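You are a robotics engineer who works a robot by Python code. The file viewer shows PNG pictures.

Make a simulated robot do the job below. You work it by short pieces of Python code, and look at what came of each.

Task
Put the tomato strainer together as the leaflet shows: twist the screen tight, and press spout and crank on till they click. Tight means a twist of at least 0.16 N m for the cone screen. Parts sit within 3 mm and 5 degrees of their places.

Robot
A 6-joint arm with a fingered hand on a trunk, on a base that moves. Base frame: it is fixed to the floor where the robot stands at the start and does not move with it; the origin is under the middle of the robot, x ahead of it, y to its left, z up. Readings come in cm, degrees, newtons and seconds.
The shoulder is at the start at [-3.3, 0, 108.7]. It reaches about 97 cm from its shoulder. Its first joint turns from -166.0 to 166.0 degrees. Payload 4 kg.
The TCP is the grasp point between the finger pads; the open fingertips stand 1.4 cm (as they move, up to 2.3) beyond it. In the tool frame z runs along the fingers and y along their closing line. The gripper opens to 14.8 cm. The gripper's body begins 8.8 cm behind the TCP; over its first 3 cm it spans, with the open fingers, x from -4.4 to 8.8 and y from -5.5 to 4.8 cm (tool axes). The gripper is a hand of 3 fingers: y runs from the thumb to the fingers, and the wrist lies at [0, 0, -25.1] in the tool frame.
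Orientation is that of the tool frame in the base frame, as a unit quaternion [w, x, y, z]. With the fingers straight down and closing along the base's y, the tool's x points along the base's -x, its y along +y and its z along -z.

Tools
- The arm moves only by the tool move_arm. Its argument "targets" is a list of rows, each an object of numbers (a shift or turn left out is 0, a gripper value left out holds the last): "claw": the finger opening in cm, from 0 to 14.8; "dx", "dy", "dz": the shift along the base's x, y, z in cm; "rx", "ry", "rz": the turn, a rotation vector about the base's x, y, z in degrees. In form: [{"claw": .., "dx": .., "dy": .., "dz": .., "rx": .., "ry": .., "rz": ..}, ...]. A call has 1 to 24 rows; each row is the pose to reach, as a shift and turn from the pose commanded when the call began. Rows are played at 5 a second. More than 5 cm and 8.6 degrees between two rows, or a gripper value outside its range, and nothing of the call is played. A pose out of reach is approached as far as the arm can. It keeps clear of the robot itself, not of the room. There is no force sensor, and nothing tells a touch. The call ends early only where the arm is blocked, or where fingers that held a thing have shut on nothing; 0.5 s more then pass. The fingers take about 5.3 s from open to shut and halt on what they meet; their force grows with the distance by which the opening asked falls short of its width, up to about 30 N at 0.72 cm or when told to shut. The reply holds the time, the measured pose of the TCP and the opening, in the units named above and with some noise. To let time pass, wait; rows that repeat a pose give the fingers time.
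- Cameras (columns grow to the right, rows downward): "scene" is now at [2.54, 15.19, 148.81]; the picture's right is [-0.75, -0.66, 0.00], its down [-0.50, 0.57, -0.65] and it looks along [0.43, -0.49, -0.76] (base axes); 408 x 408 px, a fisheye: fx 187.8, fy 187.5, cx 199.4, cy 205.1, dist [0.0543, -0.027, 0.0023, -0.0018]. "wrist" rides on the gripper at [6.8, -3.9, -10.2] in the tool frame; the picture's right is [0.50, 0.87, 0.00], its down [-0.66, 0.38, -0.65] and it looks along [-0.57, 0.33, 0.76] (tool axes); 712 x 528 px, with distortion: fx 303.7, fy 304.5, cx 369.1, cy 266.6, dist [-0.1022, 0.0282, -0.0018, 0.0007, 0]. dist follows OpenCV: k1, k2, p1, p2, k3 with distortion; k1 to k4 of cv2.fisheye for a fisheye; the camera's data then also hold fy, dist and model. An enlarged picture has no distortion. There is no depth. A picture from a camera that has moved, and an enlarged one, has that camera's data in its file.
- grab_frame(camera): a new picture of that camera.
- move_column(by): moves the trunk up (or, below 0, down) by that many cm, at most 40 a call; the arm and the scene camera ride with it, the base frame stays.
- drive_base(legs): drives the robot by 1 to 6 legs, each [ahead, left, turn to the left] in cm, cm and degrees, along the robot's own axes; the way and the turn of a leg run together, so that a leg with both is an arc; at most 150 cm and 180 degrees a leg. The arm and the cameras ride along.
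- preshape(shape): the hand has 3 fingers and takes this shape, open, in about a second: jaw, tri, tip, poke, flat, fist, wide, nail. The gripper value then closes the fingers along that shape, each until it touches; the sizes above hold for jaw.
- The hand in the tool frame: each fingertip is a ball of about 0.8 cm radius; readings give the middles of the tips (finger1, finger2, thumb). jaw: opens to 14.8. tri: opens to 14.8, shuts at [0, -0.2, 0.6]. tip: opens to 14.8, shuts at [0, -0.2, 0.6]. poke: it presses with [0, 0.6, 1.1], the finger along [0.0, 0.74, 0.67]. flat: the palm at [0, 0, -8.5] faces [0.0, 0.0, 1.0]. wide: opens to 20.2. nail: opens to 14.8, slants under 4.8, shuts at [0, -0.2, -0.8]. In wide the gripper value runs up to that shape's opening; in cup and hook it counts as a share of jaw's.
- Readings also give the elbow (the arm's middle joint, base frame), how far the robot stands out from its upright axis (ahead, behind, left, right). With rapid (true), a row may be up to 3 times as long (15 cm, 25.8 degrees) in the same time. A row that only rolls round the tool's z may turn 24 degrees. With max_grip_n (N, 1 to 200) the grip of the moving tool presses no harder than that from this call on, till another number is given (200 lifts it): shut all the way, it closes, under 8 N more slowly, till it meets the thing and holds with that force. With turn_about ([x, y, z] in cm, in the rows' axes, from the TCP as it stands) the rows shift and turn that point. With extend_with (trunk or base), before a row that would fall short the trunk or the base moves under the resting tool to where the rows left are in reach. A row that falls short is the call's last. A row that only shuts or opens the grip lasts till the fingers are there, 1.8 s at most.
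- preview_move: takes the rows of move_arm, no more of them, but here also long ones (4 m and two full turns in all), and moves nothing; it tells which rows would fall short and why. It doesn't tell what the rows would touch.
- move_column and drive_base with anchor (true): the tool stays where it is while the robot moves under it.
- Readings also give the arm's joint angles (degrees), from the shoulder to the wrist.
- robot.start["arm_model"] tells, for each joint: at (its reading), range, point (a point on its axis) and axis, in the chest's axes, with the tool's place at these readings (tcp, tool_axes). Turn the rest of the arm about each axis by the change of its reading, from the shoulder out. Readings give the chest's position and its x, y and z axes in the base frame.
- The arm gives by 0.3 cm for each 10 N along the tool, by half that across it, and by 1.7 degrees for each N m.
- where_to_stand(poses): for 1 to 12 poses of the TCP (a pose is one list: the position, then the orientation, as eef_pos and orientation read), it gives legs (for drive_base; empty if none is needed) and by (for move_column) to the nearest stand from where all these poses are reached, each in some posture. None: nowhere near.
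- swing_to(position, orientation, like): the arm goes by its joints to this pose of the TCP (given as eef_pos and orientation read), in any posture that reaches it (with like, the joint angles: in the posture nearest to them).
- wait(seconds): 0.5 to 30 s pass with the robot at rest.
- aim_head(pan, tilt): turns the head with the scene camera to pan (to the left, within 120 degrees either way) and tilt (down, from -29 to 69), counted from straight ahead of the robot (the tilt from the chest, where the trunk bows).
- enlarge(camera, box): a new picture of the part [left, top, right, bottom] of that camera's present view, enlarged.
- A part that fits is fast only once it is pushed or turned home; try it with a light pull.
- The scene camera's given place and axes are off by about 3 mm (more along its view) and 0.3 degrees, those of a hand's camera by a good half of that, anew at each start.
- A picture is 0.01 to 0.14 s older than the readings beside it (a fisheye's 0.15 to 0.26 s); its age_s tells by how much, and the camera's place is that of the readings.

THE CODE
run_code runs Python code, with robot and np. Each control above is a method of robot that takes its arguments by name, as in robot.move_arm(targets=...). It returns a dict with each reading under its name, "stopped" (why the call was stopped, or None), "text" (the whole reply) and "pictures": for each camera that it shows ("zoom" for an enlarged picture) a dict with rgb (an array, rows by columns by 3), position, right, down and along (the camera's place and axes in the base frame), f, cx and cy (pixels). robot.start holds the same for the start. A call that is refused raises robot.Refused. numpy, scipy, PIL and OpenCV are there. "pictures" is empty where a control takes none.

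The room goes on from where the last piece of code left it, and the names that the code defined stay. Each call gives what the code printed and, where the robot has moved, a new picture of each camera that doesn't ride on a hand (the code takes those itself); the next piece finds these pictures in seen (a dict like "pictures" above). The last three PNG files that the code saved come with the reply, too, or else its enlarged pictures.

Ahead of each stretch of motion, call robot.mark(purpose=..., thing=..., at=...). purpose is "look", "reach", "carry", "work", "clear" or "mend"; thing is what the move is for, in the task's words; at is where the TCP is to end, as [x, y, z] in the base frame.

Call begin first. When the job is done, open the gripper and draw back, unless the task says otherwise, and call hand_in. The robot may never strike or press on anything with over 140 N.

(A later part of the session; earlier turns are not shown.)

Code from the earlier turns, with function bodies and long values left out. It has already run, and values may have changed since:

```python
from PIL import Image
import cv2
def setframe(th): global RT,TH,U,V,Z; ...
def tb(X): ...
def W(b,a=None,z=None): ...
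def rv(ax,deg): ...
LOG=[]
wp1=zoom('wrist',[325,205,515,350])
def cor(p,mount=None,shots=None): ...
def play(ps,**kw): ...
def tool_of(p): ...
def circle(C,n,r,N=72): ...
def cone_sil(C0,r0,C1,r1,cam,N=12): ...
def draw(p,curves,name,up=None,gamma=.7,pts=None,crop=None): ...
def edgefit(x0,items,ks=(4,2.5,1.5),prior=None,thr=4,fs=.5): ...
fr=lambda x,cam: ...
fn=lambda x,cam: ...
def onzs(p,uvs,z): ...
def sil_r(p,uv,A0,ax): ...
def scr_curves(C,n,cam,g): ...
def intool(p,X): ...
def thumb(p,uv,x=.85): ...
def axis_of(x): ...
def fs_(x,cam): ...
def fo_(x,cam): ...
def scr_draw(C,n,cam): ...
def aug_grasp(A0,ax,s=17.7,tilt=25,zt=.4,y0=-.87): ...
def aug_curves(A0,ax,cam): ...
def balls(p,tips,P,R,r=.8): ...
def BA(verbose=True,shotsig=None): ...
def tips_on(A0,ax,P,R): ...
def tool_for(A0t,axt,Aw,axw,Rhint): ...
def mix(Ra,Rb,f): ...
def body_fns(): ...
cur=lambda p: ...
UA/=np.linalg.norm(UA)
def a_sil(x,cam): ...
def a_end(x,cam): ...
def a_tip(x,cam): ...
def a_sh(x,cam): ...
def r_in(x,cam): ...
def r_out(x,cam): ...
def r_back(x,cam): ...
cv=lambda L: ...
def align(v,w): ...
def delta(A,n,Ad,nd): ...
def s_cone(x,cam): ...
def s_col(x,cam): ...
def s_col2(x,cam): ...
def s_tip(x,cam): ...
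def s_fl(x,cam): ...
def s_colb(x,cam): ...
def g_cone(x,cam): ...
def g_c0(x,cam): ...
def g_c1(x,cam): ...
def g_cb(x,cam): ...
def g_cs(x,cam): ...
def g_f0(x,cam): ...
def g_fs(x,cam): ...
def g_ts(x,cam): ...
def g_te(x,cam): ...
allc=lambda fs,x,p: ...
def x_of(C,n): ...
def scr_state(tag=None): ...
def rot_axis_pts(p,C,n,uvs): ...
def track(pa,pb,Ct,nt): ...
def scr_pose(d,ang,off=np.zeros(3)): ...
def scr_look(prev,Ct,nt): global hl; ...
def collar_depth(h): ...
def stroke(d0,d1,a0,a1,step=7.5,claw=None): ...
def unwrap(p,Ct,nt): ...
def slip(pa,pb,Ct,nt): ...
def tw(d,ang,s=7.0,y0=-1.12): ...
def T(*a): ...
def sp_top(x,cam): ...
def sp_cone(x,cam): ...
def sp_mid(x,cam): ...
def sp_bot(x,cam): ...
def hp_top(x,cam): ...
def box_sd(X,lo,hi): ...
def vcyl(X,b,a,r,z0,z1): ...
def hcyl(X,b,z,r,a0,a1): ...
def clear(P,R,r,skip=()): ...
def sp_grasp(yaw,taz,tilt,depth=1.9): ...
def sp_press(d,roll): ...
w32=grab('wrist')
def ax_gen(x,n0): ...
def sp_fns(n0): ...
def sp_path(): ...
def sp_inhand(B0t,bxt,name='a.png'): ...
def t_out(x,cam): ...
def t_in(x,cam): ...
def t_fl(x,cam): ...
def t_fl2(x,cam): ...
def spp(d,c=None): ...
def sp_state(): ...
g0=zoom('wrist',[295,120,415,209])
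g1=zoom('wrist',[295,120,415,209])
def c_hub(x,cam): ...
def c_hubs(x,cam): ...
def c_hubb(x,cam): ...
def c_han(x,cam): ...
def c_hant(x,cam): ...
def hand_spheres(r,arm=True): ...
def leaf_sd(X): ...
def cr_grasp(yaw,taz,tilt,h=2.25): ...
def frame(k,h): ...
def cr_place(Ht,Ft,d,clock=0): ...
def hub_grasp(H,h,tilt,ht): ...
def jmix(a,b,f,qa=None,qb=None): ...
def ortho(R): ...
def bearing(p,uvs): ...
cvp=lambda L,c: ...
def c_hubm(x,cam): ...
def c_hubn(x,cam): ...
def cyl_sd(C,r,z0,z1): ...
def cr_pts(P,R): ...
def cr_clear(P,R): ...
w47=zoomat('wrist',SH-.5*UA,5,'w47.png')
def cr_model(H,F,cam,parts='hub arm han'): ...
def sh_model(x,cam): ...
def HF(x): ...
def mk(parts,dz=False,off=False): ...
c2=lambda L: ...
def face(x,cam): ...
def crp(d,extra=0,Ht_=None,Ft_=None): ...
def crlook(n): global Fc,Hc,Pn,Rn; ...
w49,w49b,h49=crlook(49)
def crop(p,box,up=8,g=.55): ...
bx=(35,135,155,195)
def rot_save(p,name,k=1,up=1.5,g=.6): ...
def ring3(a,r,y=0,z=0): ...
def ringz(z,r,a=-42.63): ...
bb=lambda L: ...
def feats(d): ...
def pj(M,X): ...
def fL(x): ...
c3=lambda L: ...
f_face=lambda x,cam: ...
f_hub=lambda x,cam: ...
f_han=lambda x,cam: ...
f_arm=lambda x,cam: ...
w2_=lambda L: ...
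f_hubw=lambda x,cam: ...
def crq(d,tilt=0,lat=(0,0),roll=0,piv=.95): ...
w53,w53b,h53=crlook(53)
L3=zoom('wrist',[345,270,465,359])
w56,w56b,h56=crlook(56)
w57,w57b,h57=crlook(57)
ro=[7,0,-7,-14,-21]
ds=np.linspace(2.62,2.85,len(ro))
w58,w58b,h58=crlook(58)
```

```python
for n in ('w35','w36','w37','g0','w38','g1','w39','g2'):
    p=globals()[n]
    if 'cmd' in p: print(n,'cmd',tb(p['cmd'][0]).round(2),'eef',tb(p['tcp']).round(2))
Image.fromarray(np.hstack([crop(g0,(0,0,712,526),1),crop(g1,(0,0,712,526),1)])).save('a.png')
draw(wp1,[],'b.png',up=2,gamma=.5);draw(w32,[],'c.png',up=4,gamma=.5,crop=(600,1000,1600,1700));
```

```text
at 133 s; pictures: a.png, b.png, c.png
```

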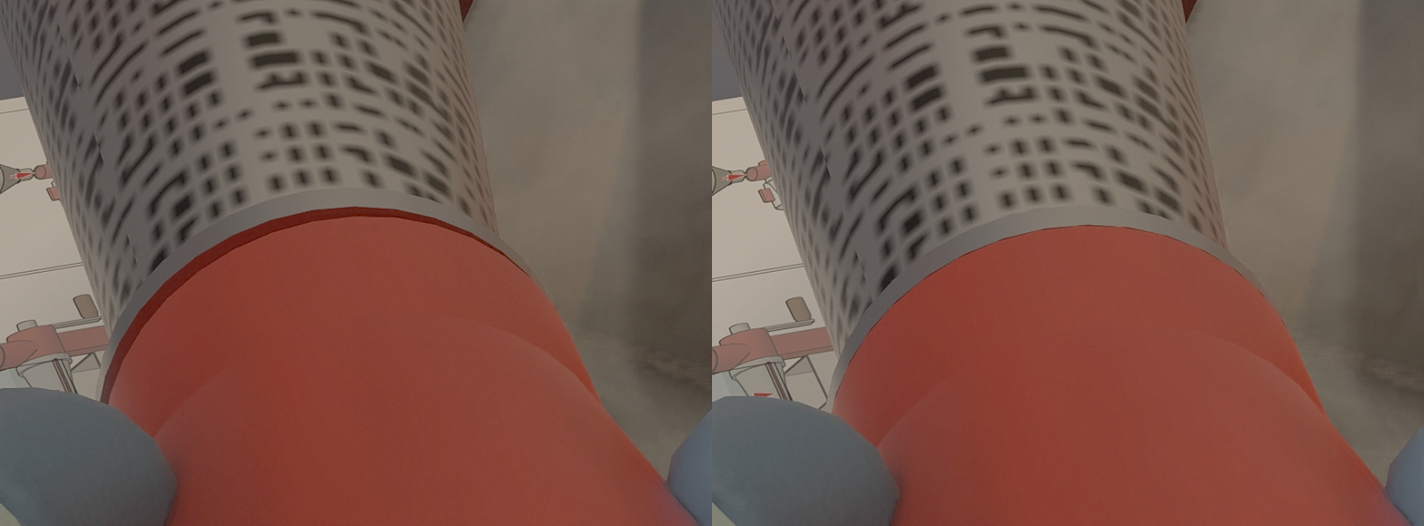

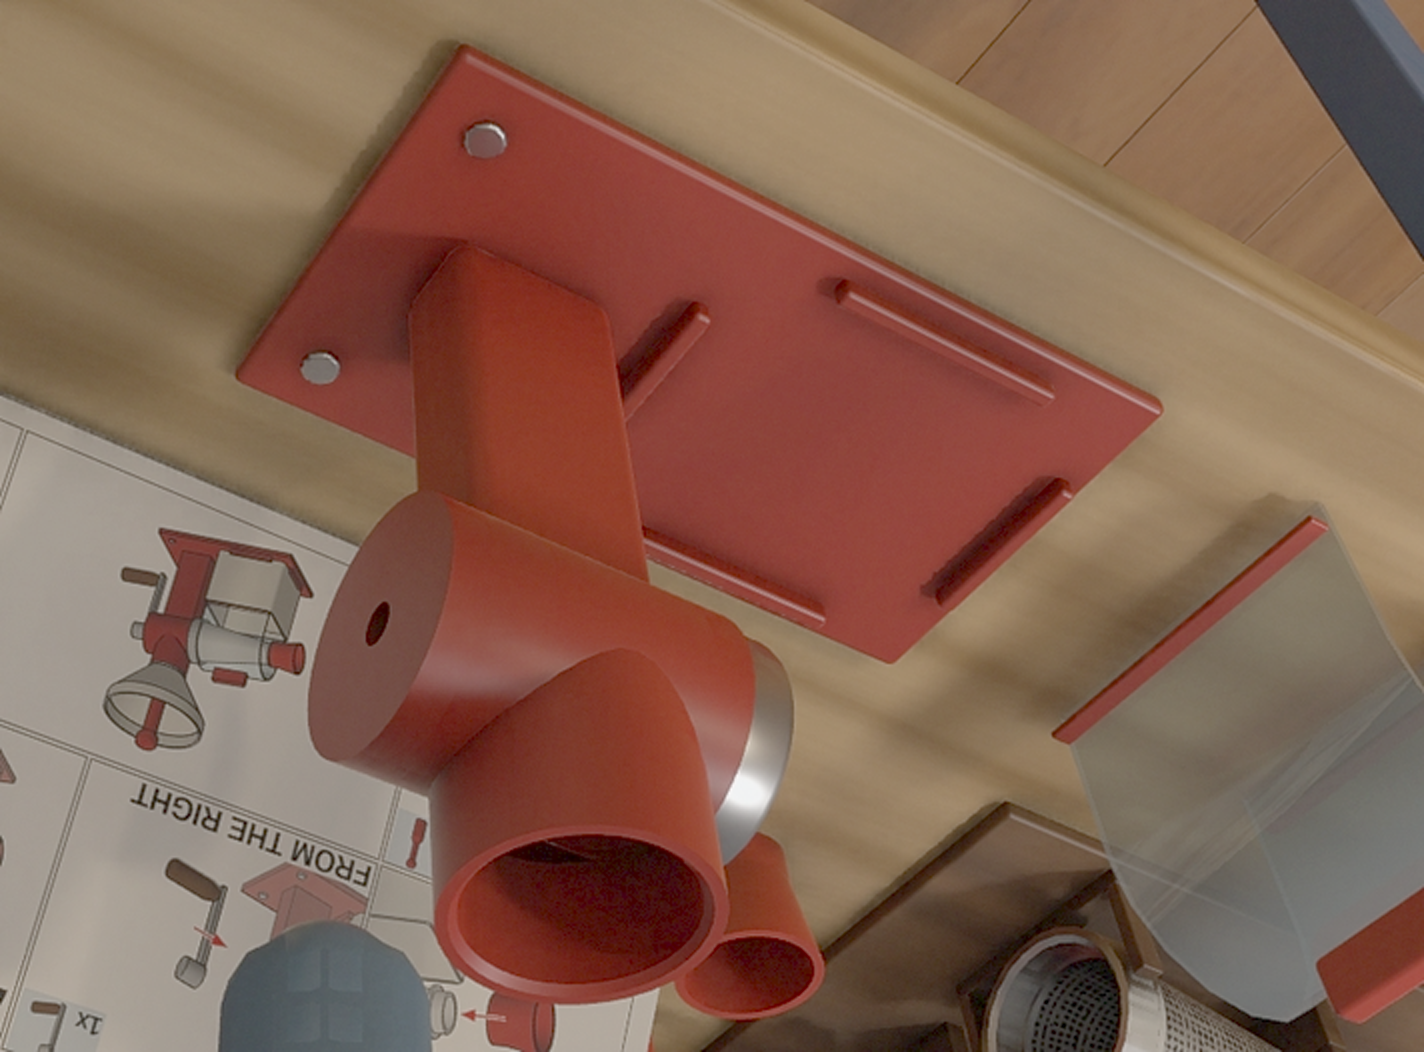

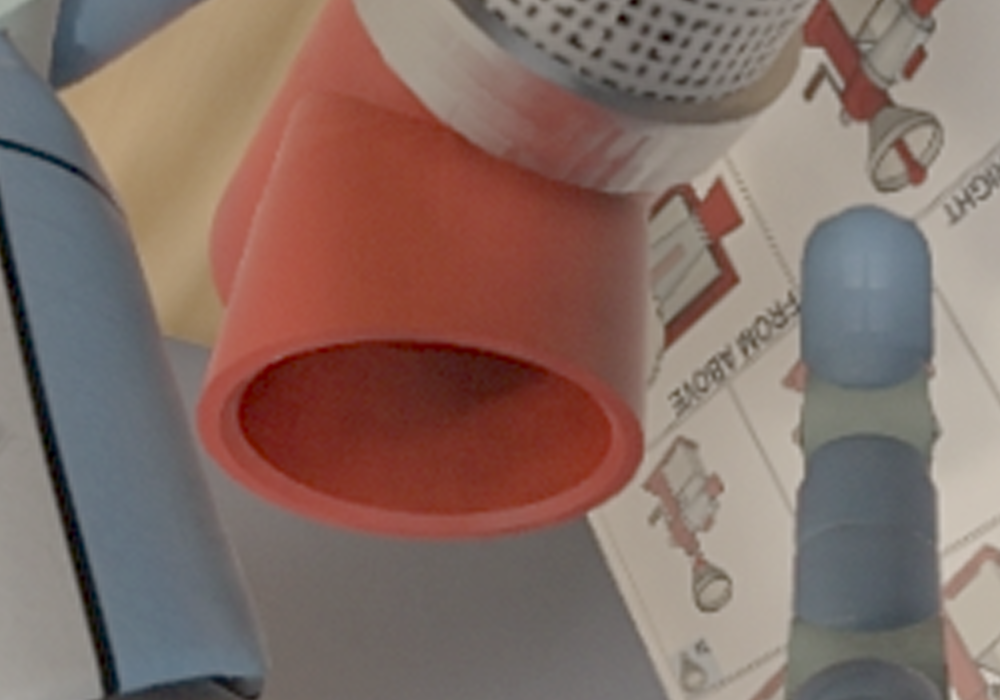

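```python
r=play([(*crq(d,0,(0,l),a),None) for d,l,a in ((2.6,1.0,-21),(2.5,.65,-20),(2.45,.35,-19),(2.25,.3,-18),(2.05,.3,-18))])
w59,w59b,h59=crlook(59)
Image.fromarray(np.vstack([crop(p,bx) for p in (h49,h58,h59)])).save('a.png')
```

```text
t 134.6 stopped None tcp(b,a,z) [ 56.85 -50.1   98.52] rot [ 65.5 -53.6  50.3] w 2.76 q [46.3, 49.8, 0.0, 83.8, 57.6, 110.1, -131.0]
  tips [[0.99, 0.65, 0.2], [-2.17, 0.27, 0.37], [-0.05, -1.85, 0.42]] base [5.7, -35.88, -19.0] chest [-0.04, -33.42, 109.14]
  err [-0.2   0.14  0.08] [-0.07 -0.24  0.23]
  cam-tcp [ 57.12 -50.12  98.8 ] err [0.07 0.12 0.36] [ 0.1  -0.22  0.26]
at 135 s; pictures: scene, b.png, c.png, a.png
```

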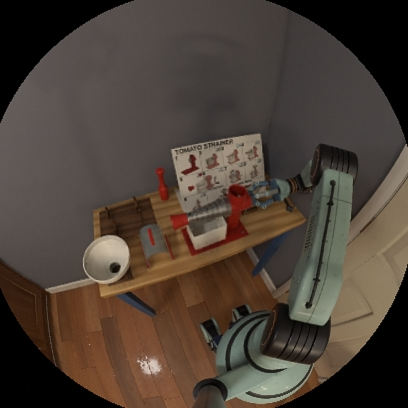

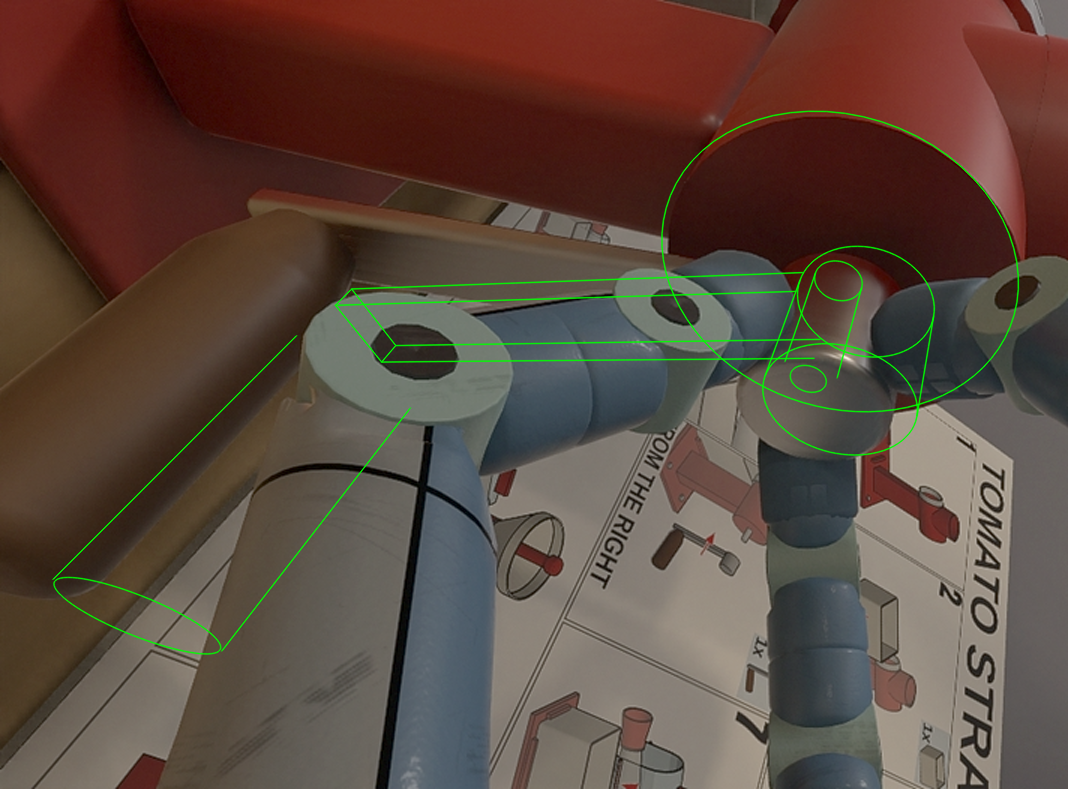

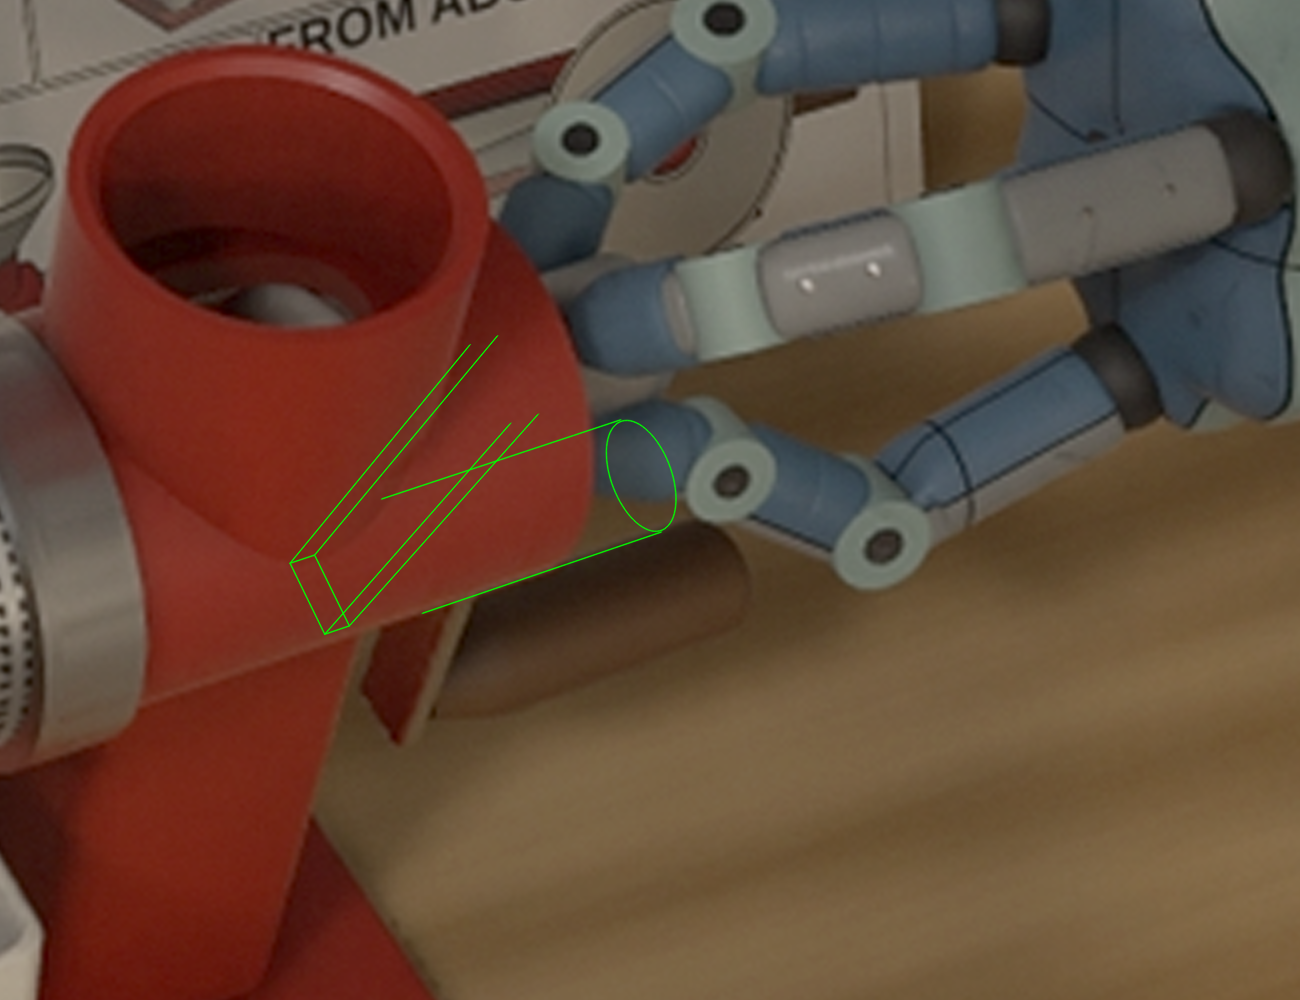

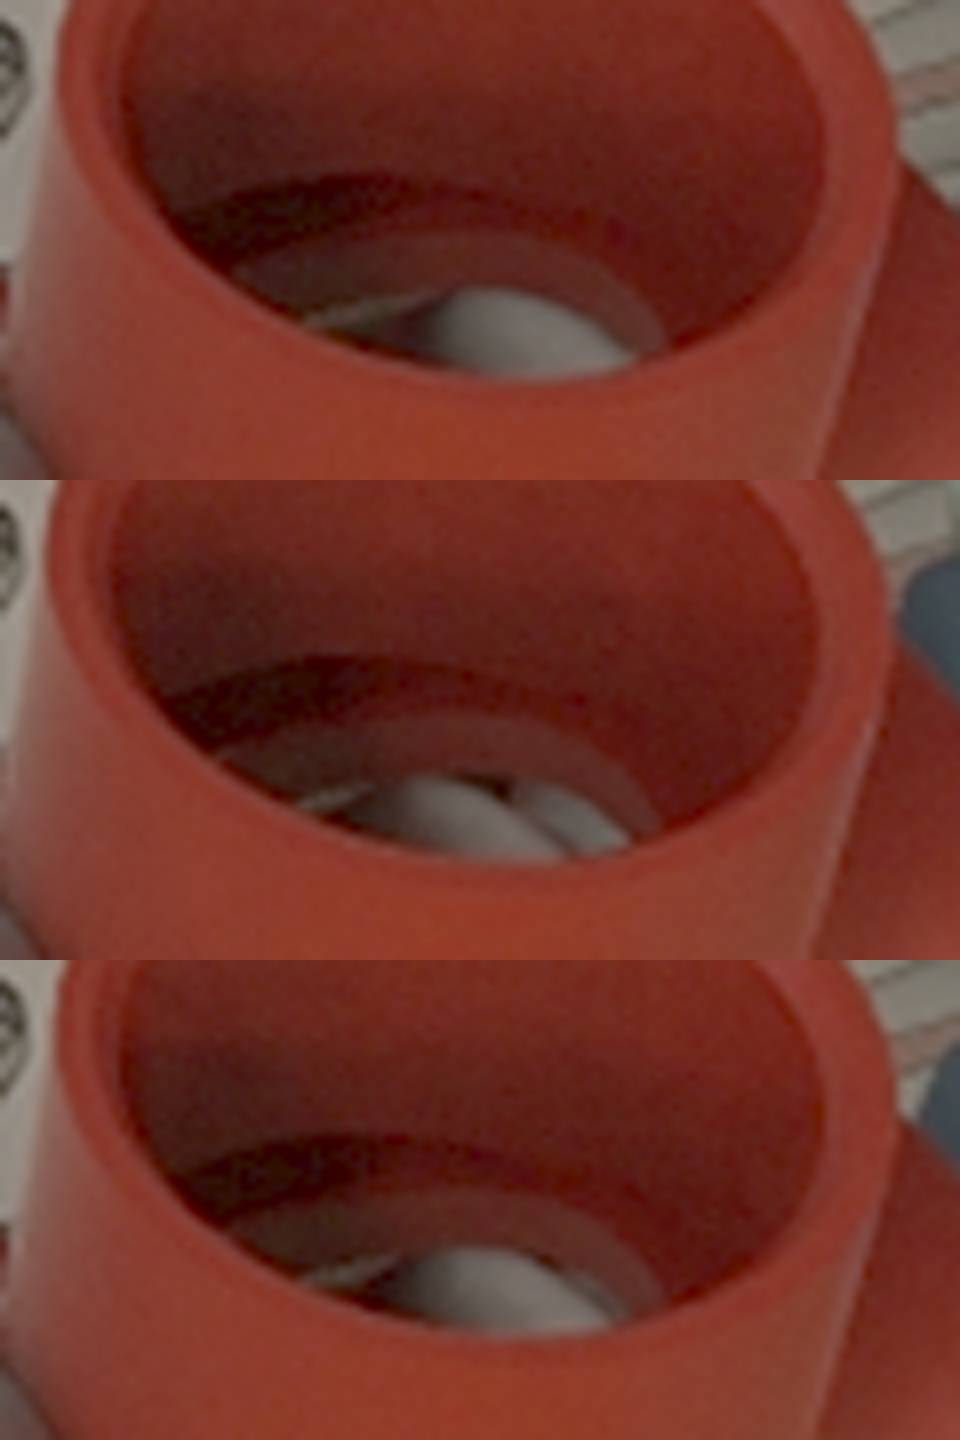

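```python
r=play([(*crq(d,0,(0,l),a),None) for d,l,a in ((2.0,.42,-15),(1.9,.48,-11.5),(1.82,.48,-11.5))])
w60,w60b,h60=crlook(60)
Image.fromarray(np.vstack([crop(p,(35,135,215,225),6) for p in (h59,h60)])).save('a.png')
```

```text
t 135.4 stopped None tcp(b,a,z) [ 56.99 -50.25  98.75] rot [ 68.  -48.2  45.8] w 2.76 q [46.1, 49.9, 0.0, 82.6, 56.8, 110.5, -123.9]
  tips [[0.94, 0.69, 0.2], [-2.02, 0.19, 0.39], [-0.05, -1.85, 0.42]] base [5.7, -35.88, -19.0] chest [-0.04, -33.43, 109.14]
  err [-0.06  0.21  0.13] [0.26 0.03 0.23]
  cam-tcp [ 57.13 -50.32  98.79] err [0.08 0.15 0.17] [ 0.27 -0.06  0.12]
at 135 s; pictures: scene, b.png, c.png, a.png
```

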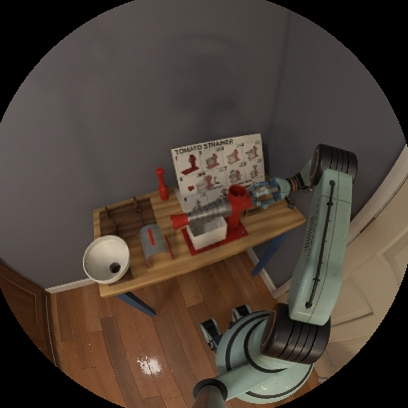

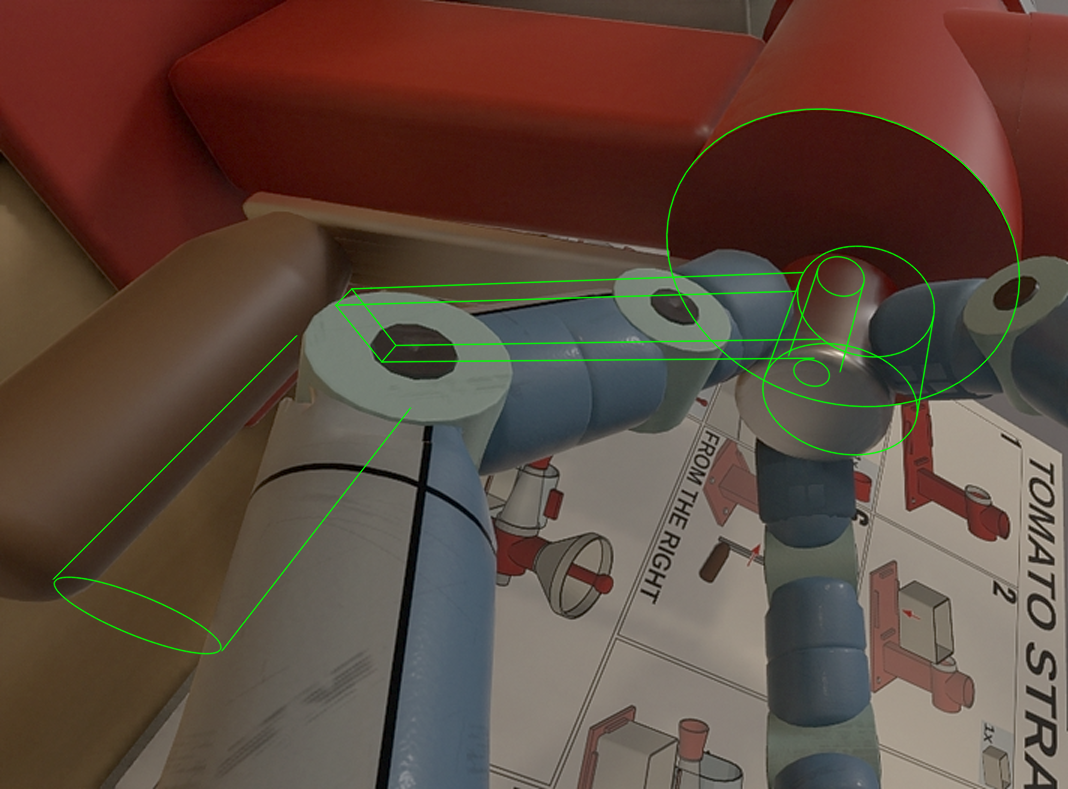

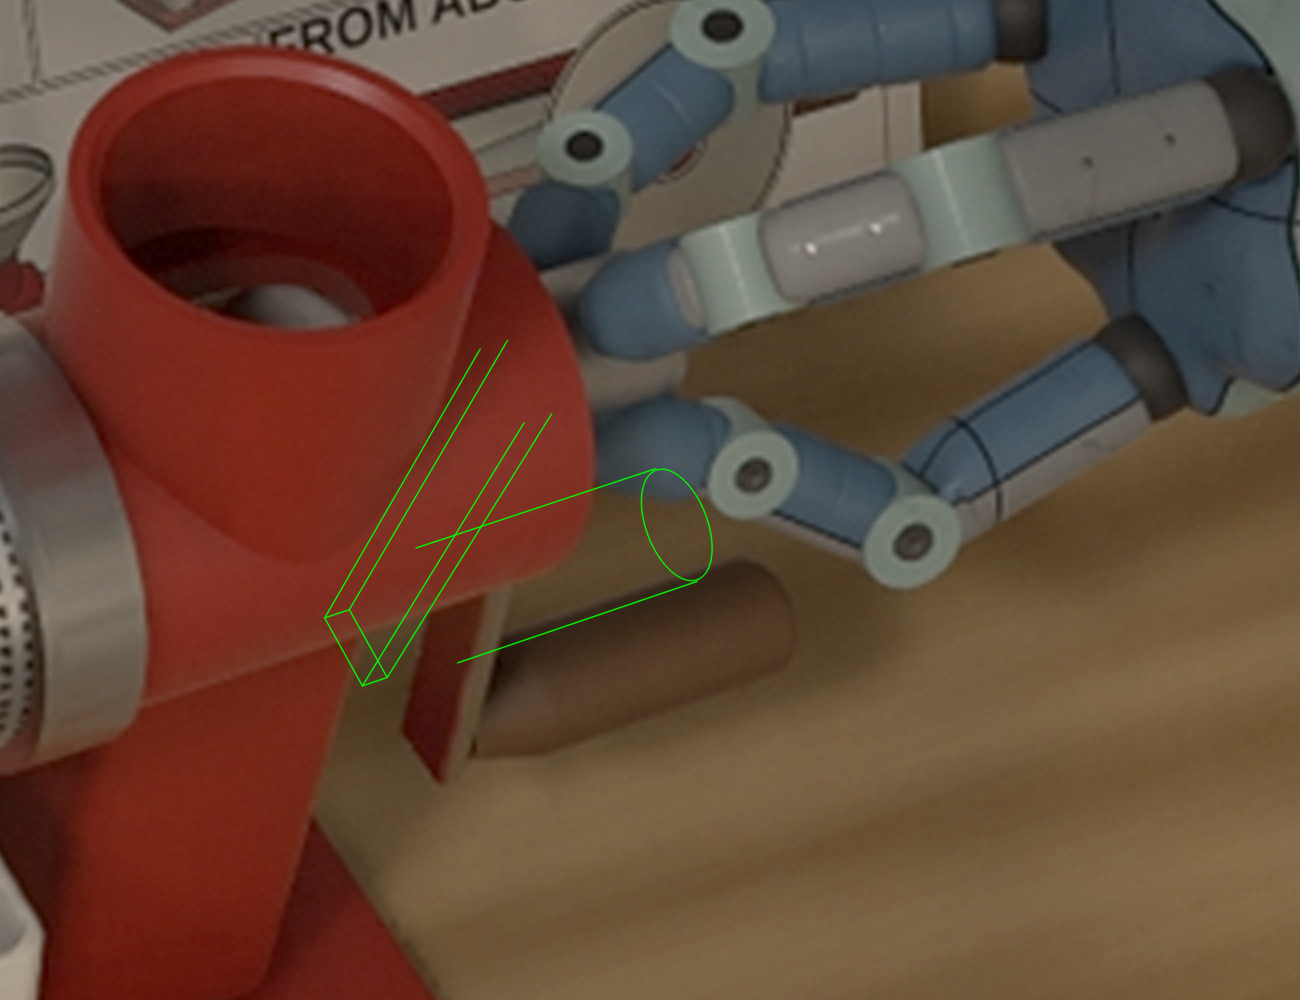

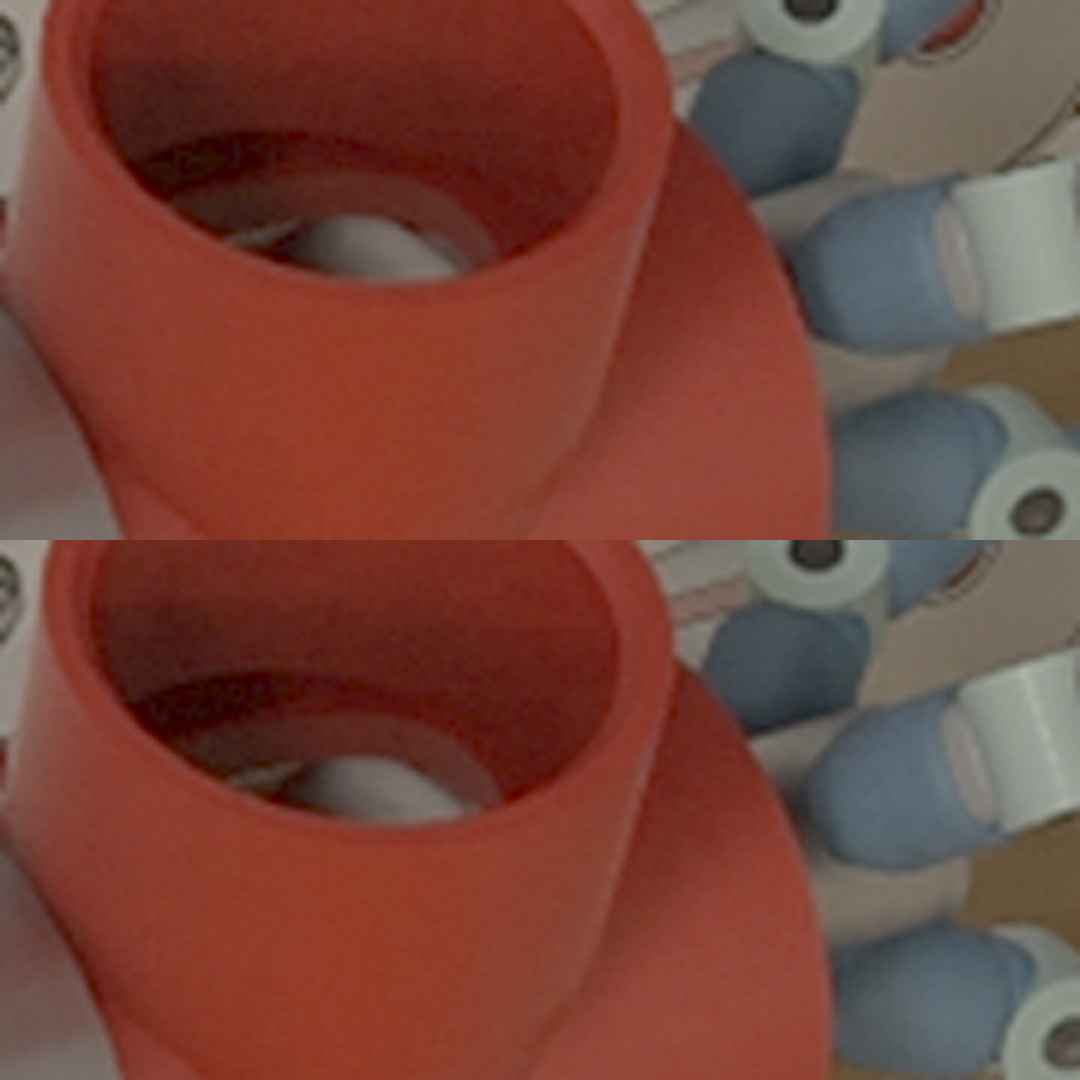

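```python
FC=W(57.25,-47.75,98.2)
def crHF(x,o):
    F=rv(V,-x[1])@rv(Z,x[2])@rv(UA,x[3])@frame(-UA,Z);return FC+W(o)-(x[0]+1.0)*UA+W(x[4],0,x[5])-1.0*F[:,2],F
def mk2(which,parts):
    def f(x,cam):
        o=np.r_[x[6:8],0] if which=='s' else x[8:11];H,F=crHF(x,o);k=F[:,2];c=[]
        if 'face' in parts: c+=[circle(FC+W(o),UA,3.35)]
        if 'hub' in parts: c+=[circle(H+2.55*k,k,1.24,36)]
        if 'hb0' in parts: c+=[circle(H+.05*k,k,1.24,36)]
        if 'han' in parts:
            A=H+F@[-10,0,2.6];B=H+F@[-10,0,7.3];c+=cone_sil(A,1.15,B,1.15,cam,12)+[circle(B,k,1.13,36)]
        if 'arm' in parts:
            for y in (-.78,.78): c.append(H+np.array([[s,y,.1] for s in np.linspace(-4,-10.6,12)])@F.T)
        return c
    return f
def crfit(w,h,g,t,ro,name=None):
    x0=np.r_[g,t,0,ro,0,0,0,0,0,0,0.]
    pr=np.array([1e-4]*6+[.3]*5)
    x,_=edgefit(x0,[(h,mk2('s','face'),lambda u,v:(u>405)&(v>410)),(w,mk2('w','face'),lambda u,v:v<215)],ks=(7,3,1.5),prior=pr)
    pr=np.array([.5,4,1.5,5,.05,.08,.002,.002,.1,.1,.1])
    x,E=edgefit(x,[(w,mk2('w','face'),lambda u,v:v<215),(h,mk2('s','han'),lambda u,v:(v>590)&(u>440)|(u>490)&(v>560)),(h,mk2('s','hub'),lambda u,v:(u>455)&(v>465)&(v<500)),(w,mk2('w','hub'),lambda u,v:v>400),(w,mk2('w','han'),lambda u,v:u<200)],ks=(6,3,1.5),prior=pr,thr=3)
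    if name:
        a=draw(h,mk2('s','face hub han arm')(x,cor(h)['position']),None,up=4,crop=(400,600,1100,1300));b=draw(w,mk2('w','face hub hb0 han arm')(x,cor(w)['position']),None)[:700]
        Image.fromarray(np.hstack([a,b])).save(name)
    return x
import io,contextlib
res={}
for n,g,t,ro in ((49,.9,0,0),(50,0,0,0),(52,.6,0,0),(53,.6,7,0),(54,1.05,7,0),(55,.95,1,1),(56,.72,2,11),(57,.6,2,26),(58,.2,2,-4),(59,.42,1,-6),(60,.63,1,0)):
    with contextlib.redirect_stdout(io.StringIO()): res[n]=crfit(globals()[f'w{n}b'],globals()[f'h{n}'],g,t,ro,{57:'a.png',58:'b.png',60:'c.png'}.get(n))
    print(n,res[n].round(2))
```

```text
49 [ 1.04  0.07  0.52  0.96 -0.01 -0.03 -0.02  0.03  0.09  0.22 -0.15]
50 [ 0.02  0.33  1.45  1.31  0.05 -0.   -0.02  0.01  0.04 -0.03 -0.03]
52 [ 0.63  0.42  0.3   1.13  0.04  0.   -0.01  0.02 -0.07  0.01 -0.02]
53 [ 0.57  7.6  -1.1  -0.19  0.01  0.06  0.    0.02 -0.02 -0.13 -0.01]
54 [ 0.96  7.34 -1.43 -0.45 -0.01  0.05 -0.01  0.06 -0.03 -0.21 -0.12]
55 [ 0.98  1.91 -1.49  2.12  0.02  0.17 -0.01  0.01 -0.    0.08 -0.  ]
56 [ 0.8   1.8  -0.27 11.49 -0.07  0.19  0.16  0.04  0.04 -0.02 -0.12]
57 [ 0.34  2.75 -0.07 26.57  0.14  0.02 -0.05  0.01  0.06 -0.17 -0.03]
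58 [ 0.25  1.47  1.27 -2.61  0.07  0.18 -0.08  0.05  0.14  0.05 -0.22]
59 [ 0.57  1.16  1.5  -3.81  0.09  0.08 -0.05  0.06  0.15  0.06  0.06]
60 [ 0.79  1.24 -0.78  1.81  0.13  0.07 -0.04  0.03  0.12  0.1  -0.03]
at 135 s; pictures: a.png, b.png, c.png
```

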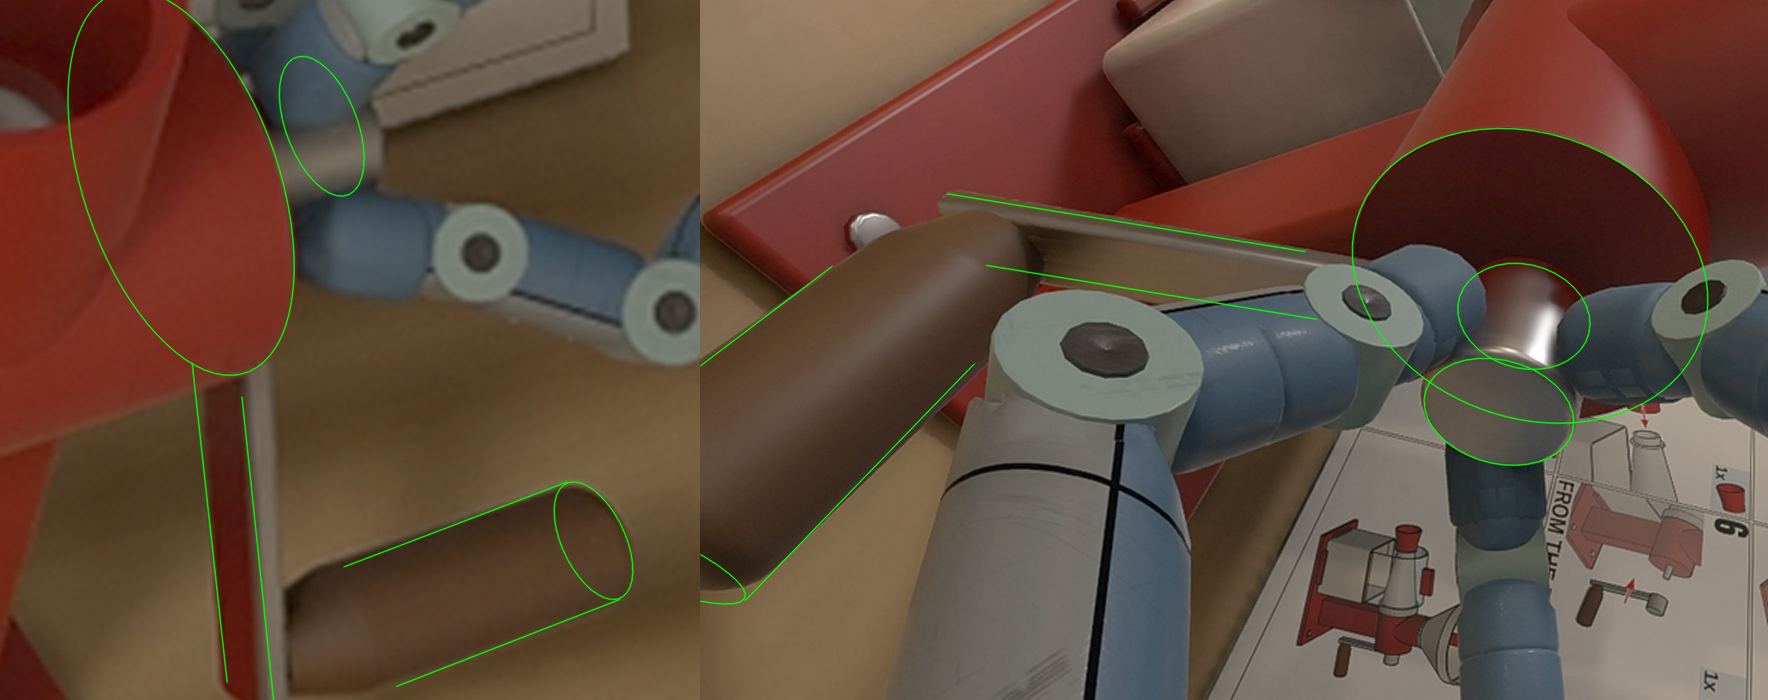

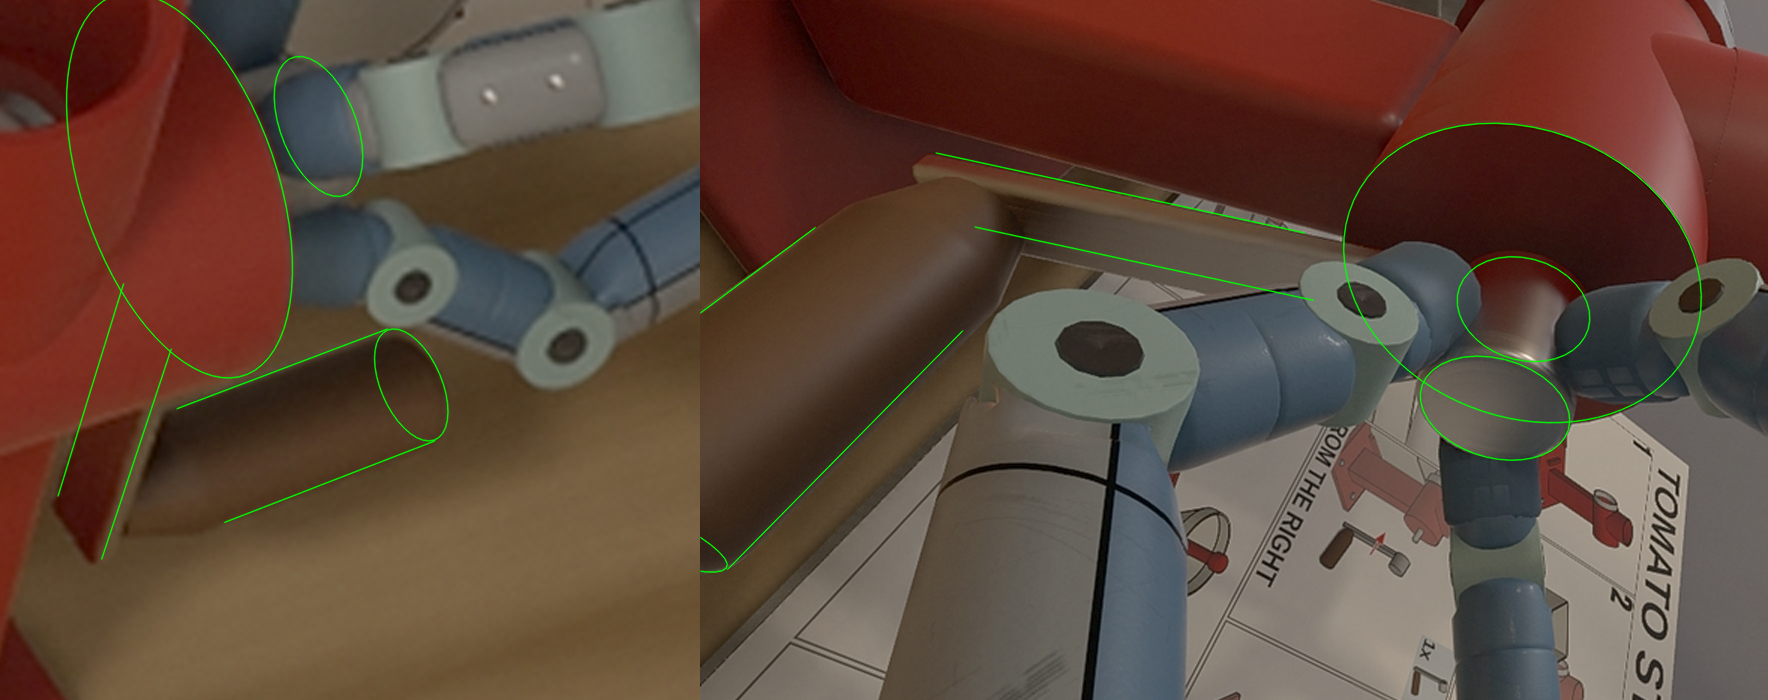

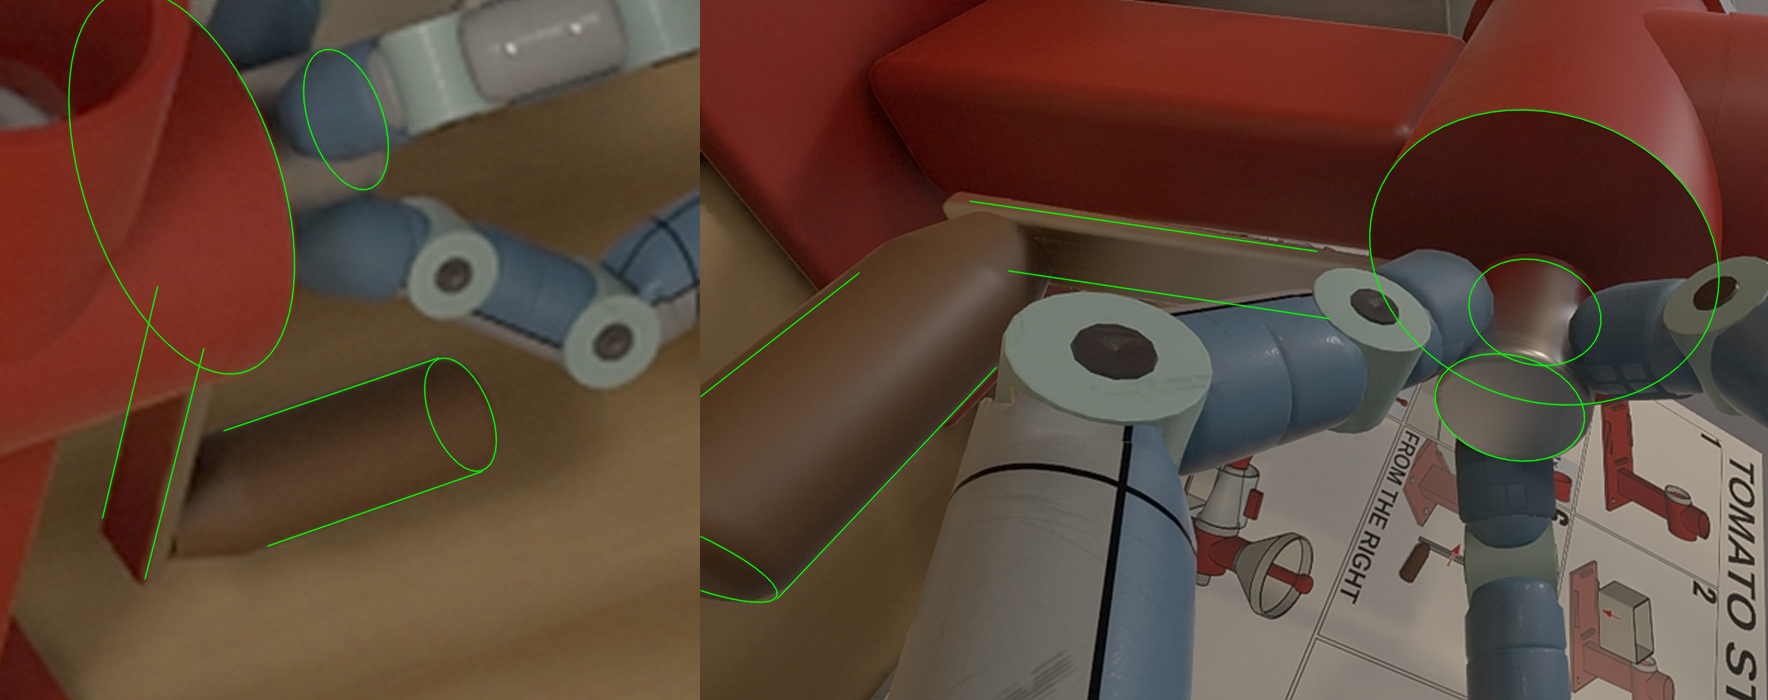

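```python
def neckview(h,lab):
    g=lambda p:cv2.GaussianBlur(p['rgb'][105:215,25:150,0].astype(np.float32),(0,0),1)
    M=np.eye(2,3,dtype=np.float32);_,M=cv2.findTransformECC(g(h49),g(h),M,cv2.MOTION_TRANSLATION)
    up=10;A=np.array([[1/up,0,66+M[0,2]],[0,1/up,162+M[1,2]]])
    im=cv2.warpAffine(h['rgb'],A,(560,240),flags=cv2.INTER_CUBIC|cv2.WARP_INVERSE_MAP);im=np.clip(255*(im/110.)**.6,0,255).astype(np.uint8)
    for u in range(0,560,50): cv2.line(im,(u,228),(u,240),(0,255,0))
    cv2.putText(im,lab,(5,25),0,.8,(0,255,0),2);return im
L=[neckview(globals()[f'h{n}'],str(n)) for n in (49,50,52,53,54,55,56,57,58,59,60,48)]
Image.fromarray(np.hstack([np.vstack(L[:6]),np.vstack(L[6:])])).save('a.png')
```

```text
at 135 s; pictures: a.png
```

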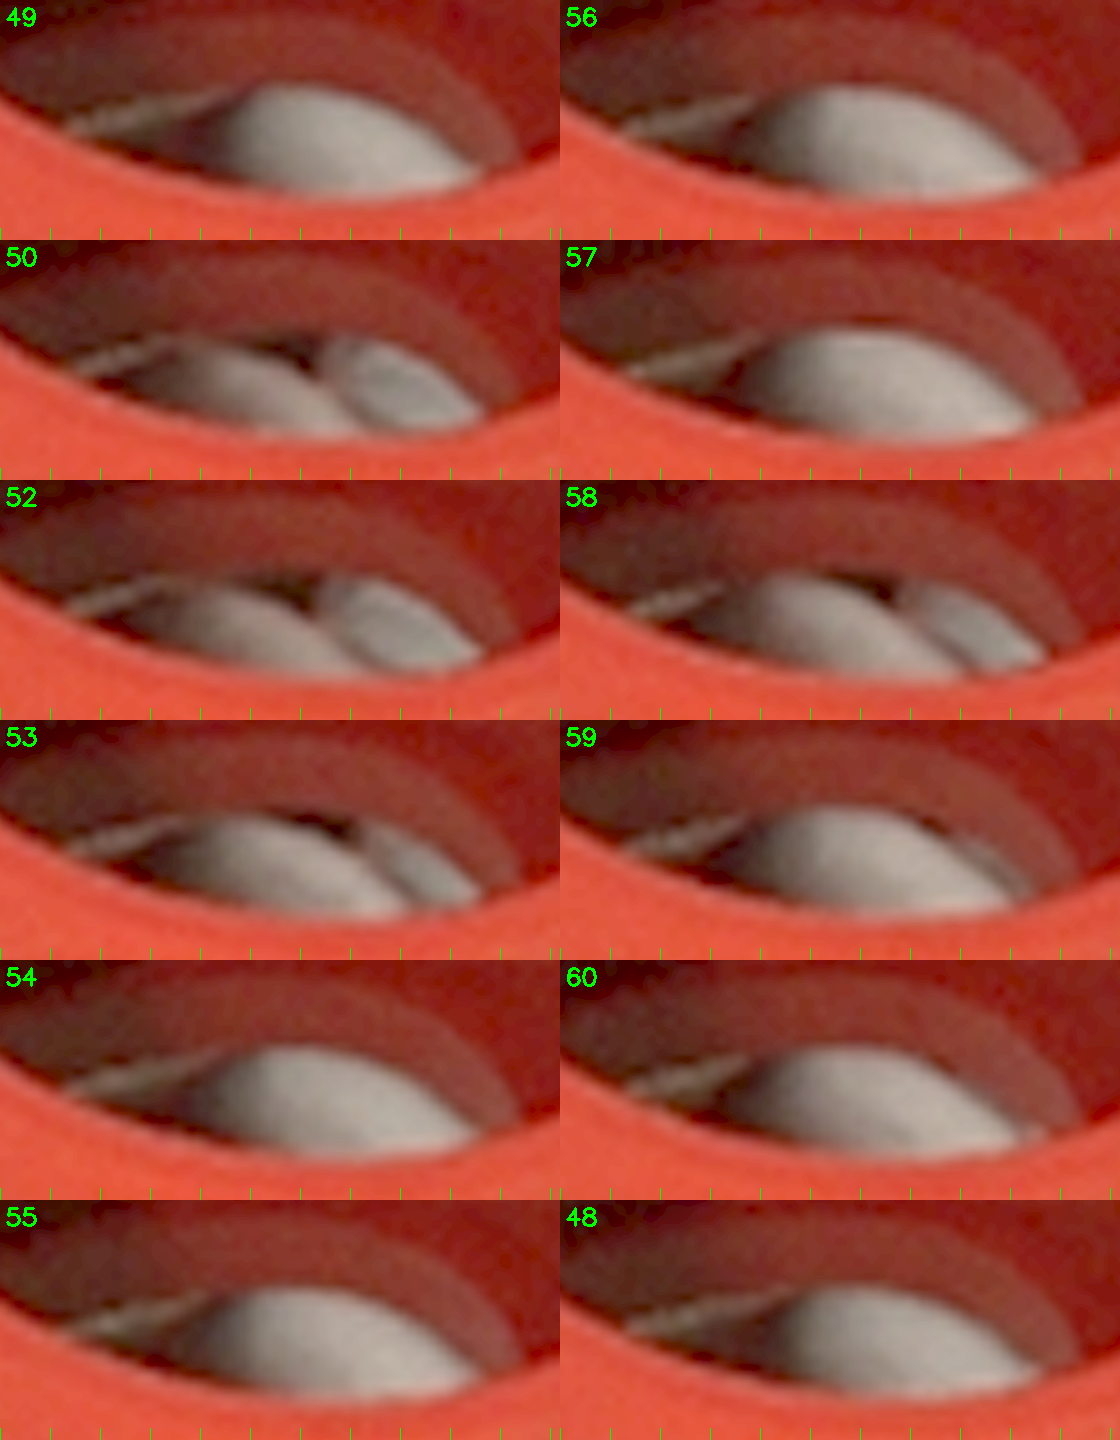

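```python
im6=np.ascontiguousarray(np.rot90(cv2.resize((255*(L3['rgb']/255.)**.6).astype(np.uint8),None,fx=6,fy=6,interpolation=cv2.INTER_CUBIC),1))[1650:2850,550:2150].copy();Image.fromarray(im6).save('a.png')
draw(w47,[],'b.png',up=6,gamma=.5,crop=(1800,600,3000,1800));
```

```text
at 135 s; pictures: a.png, b.png
```

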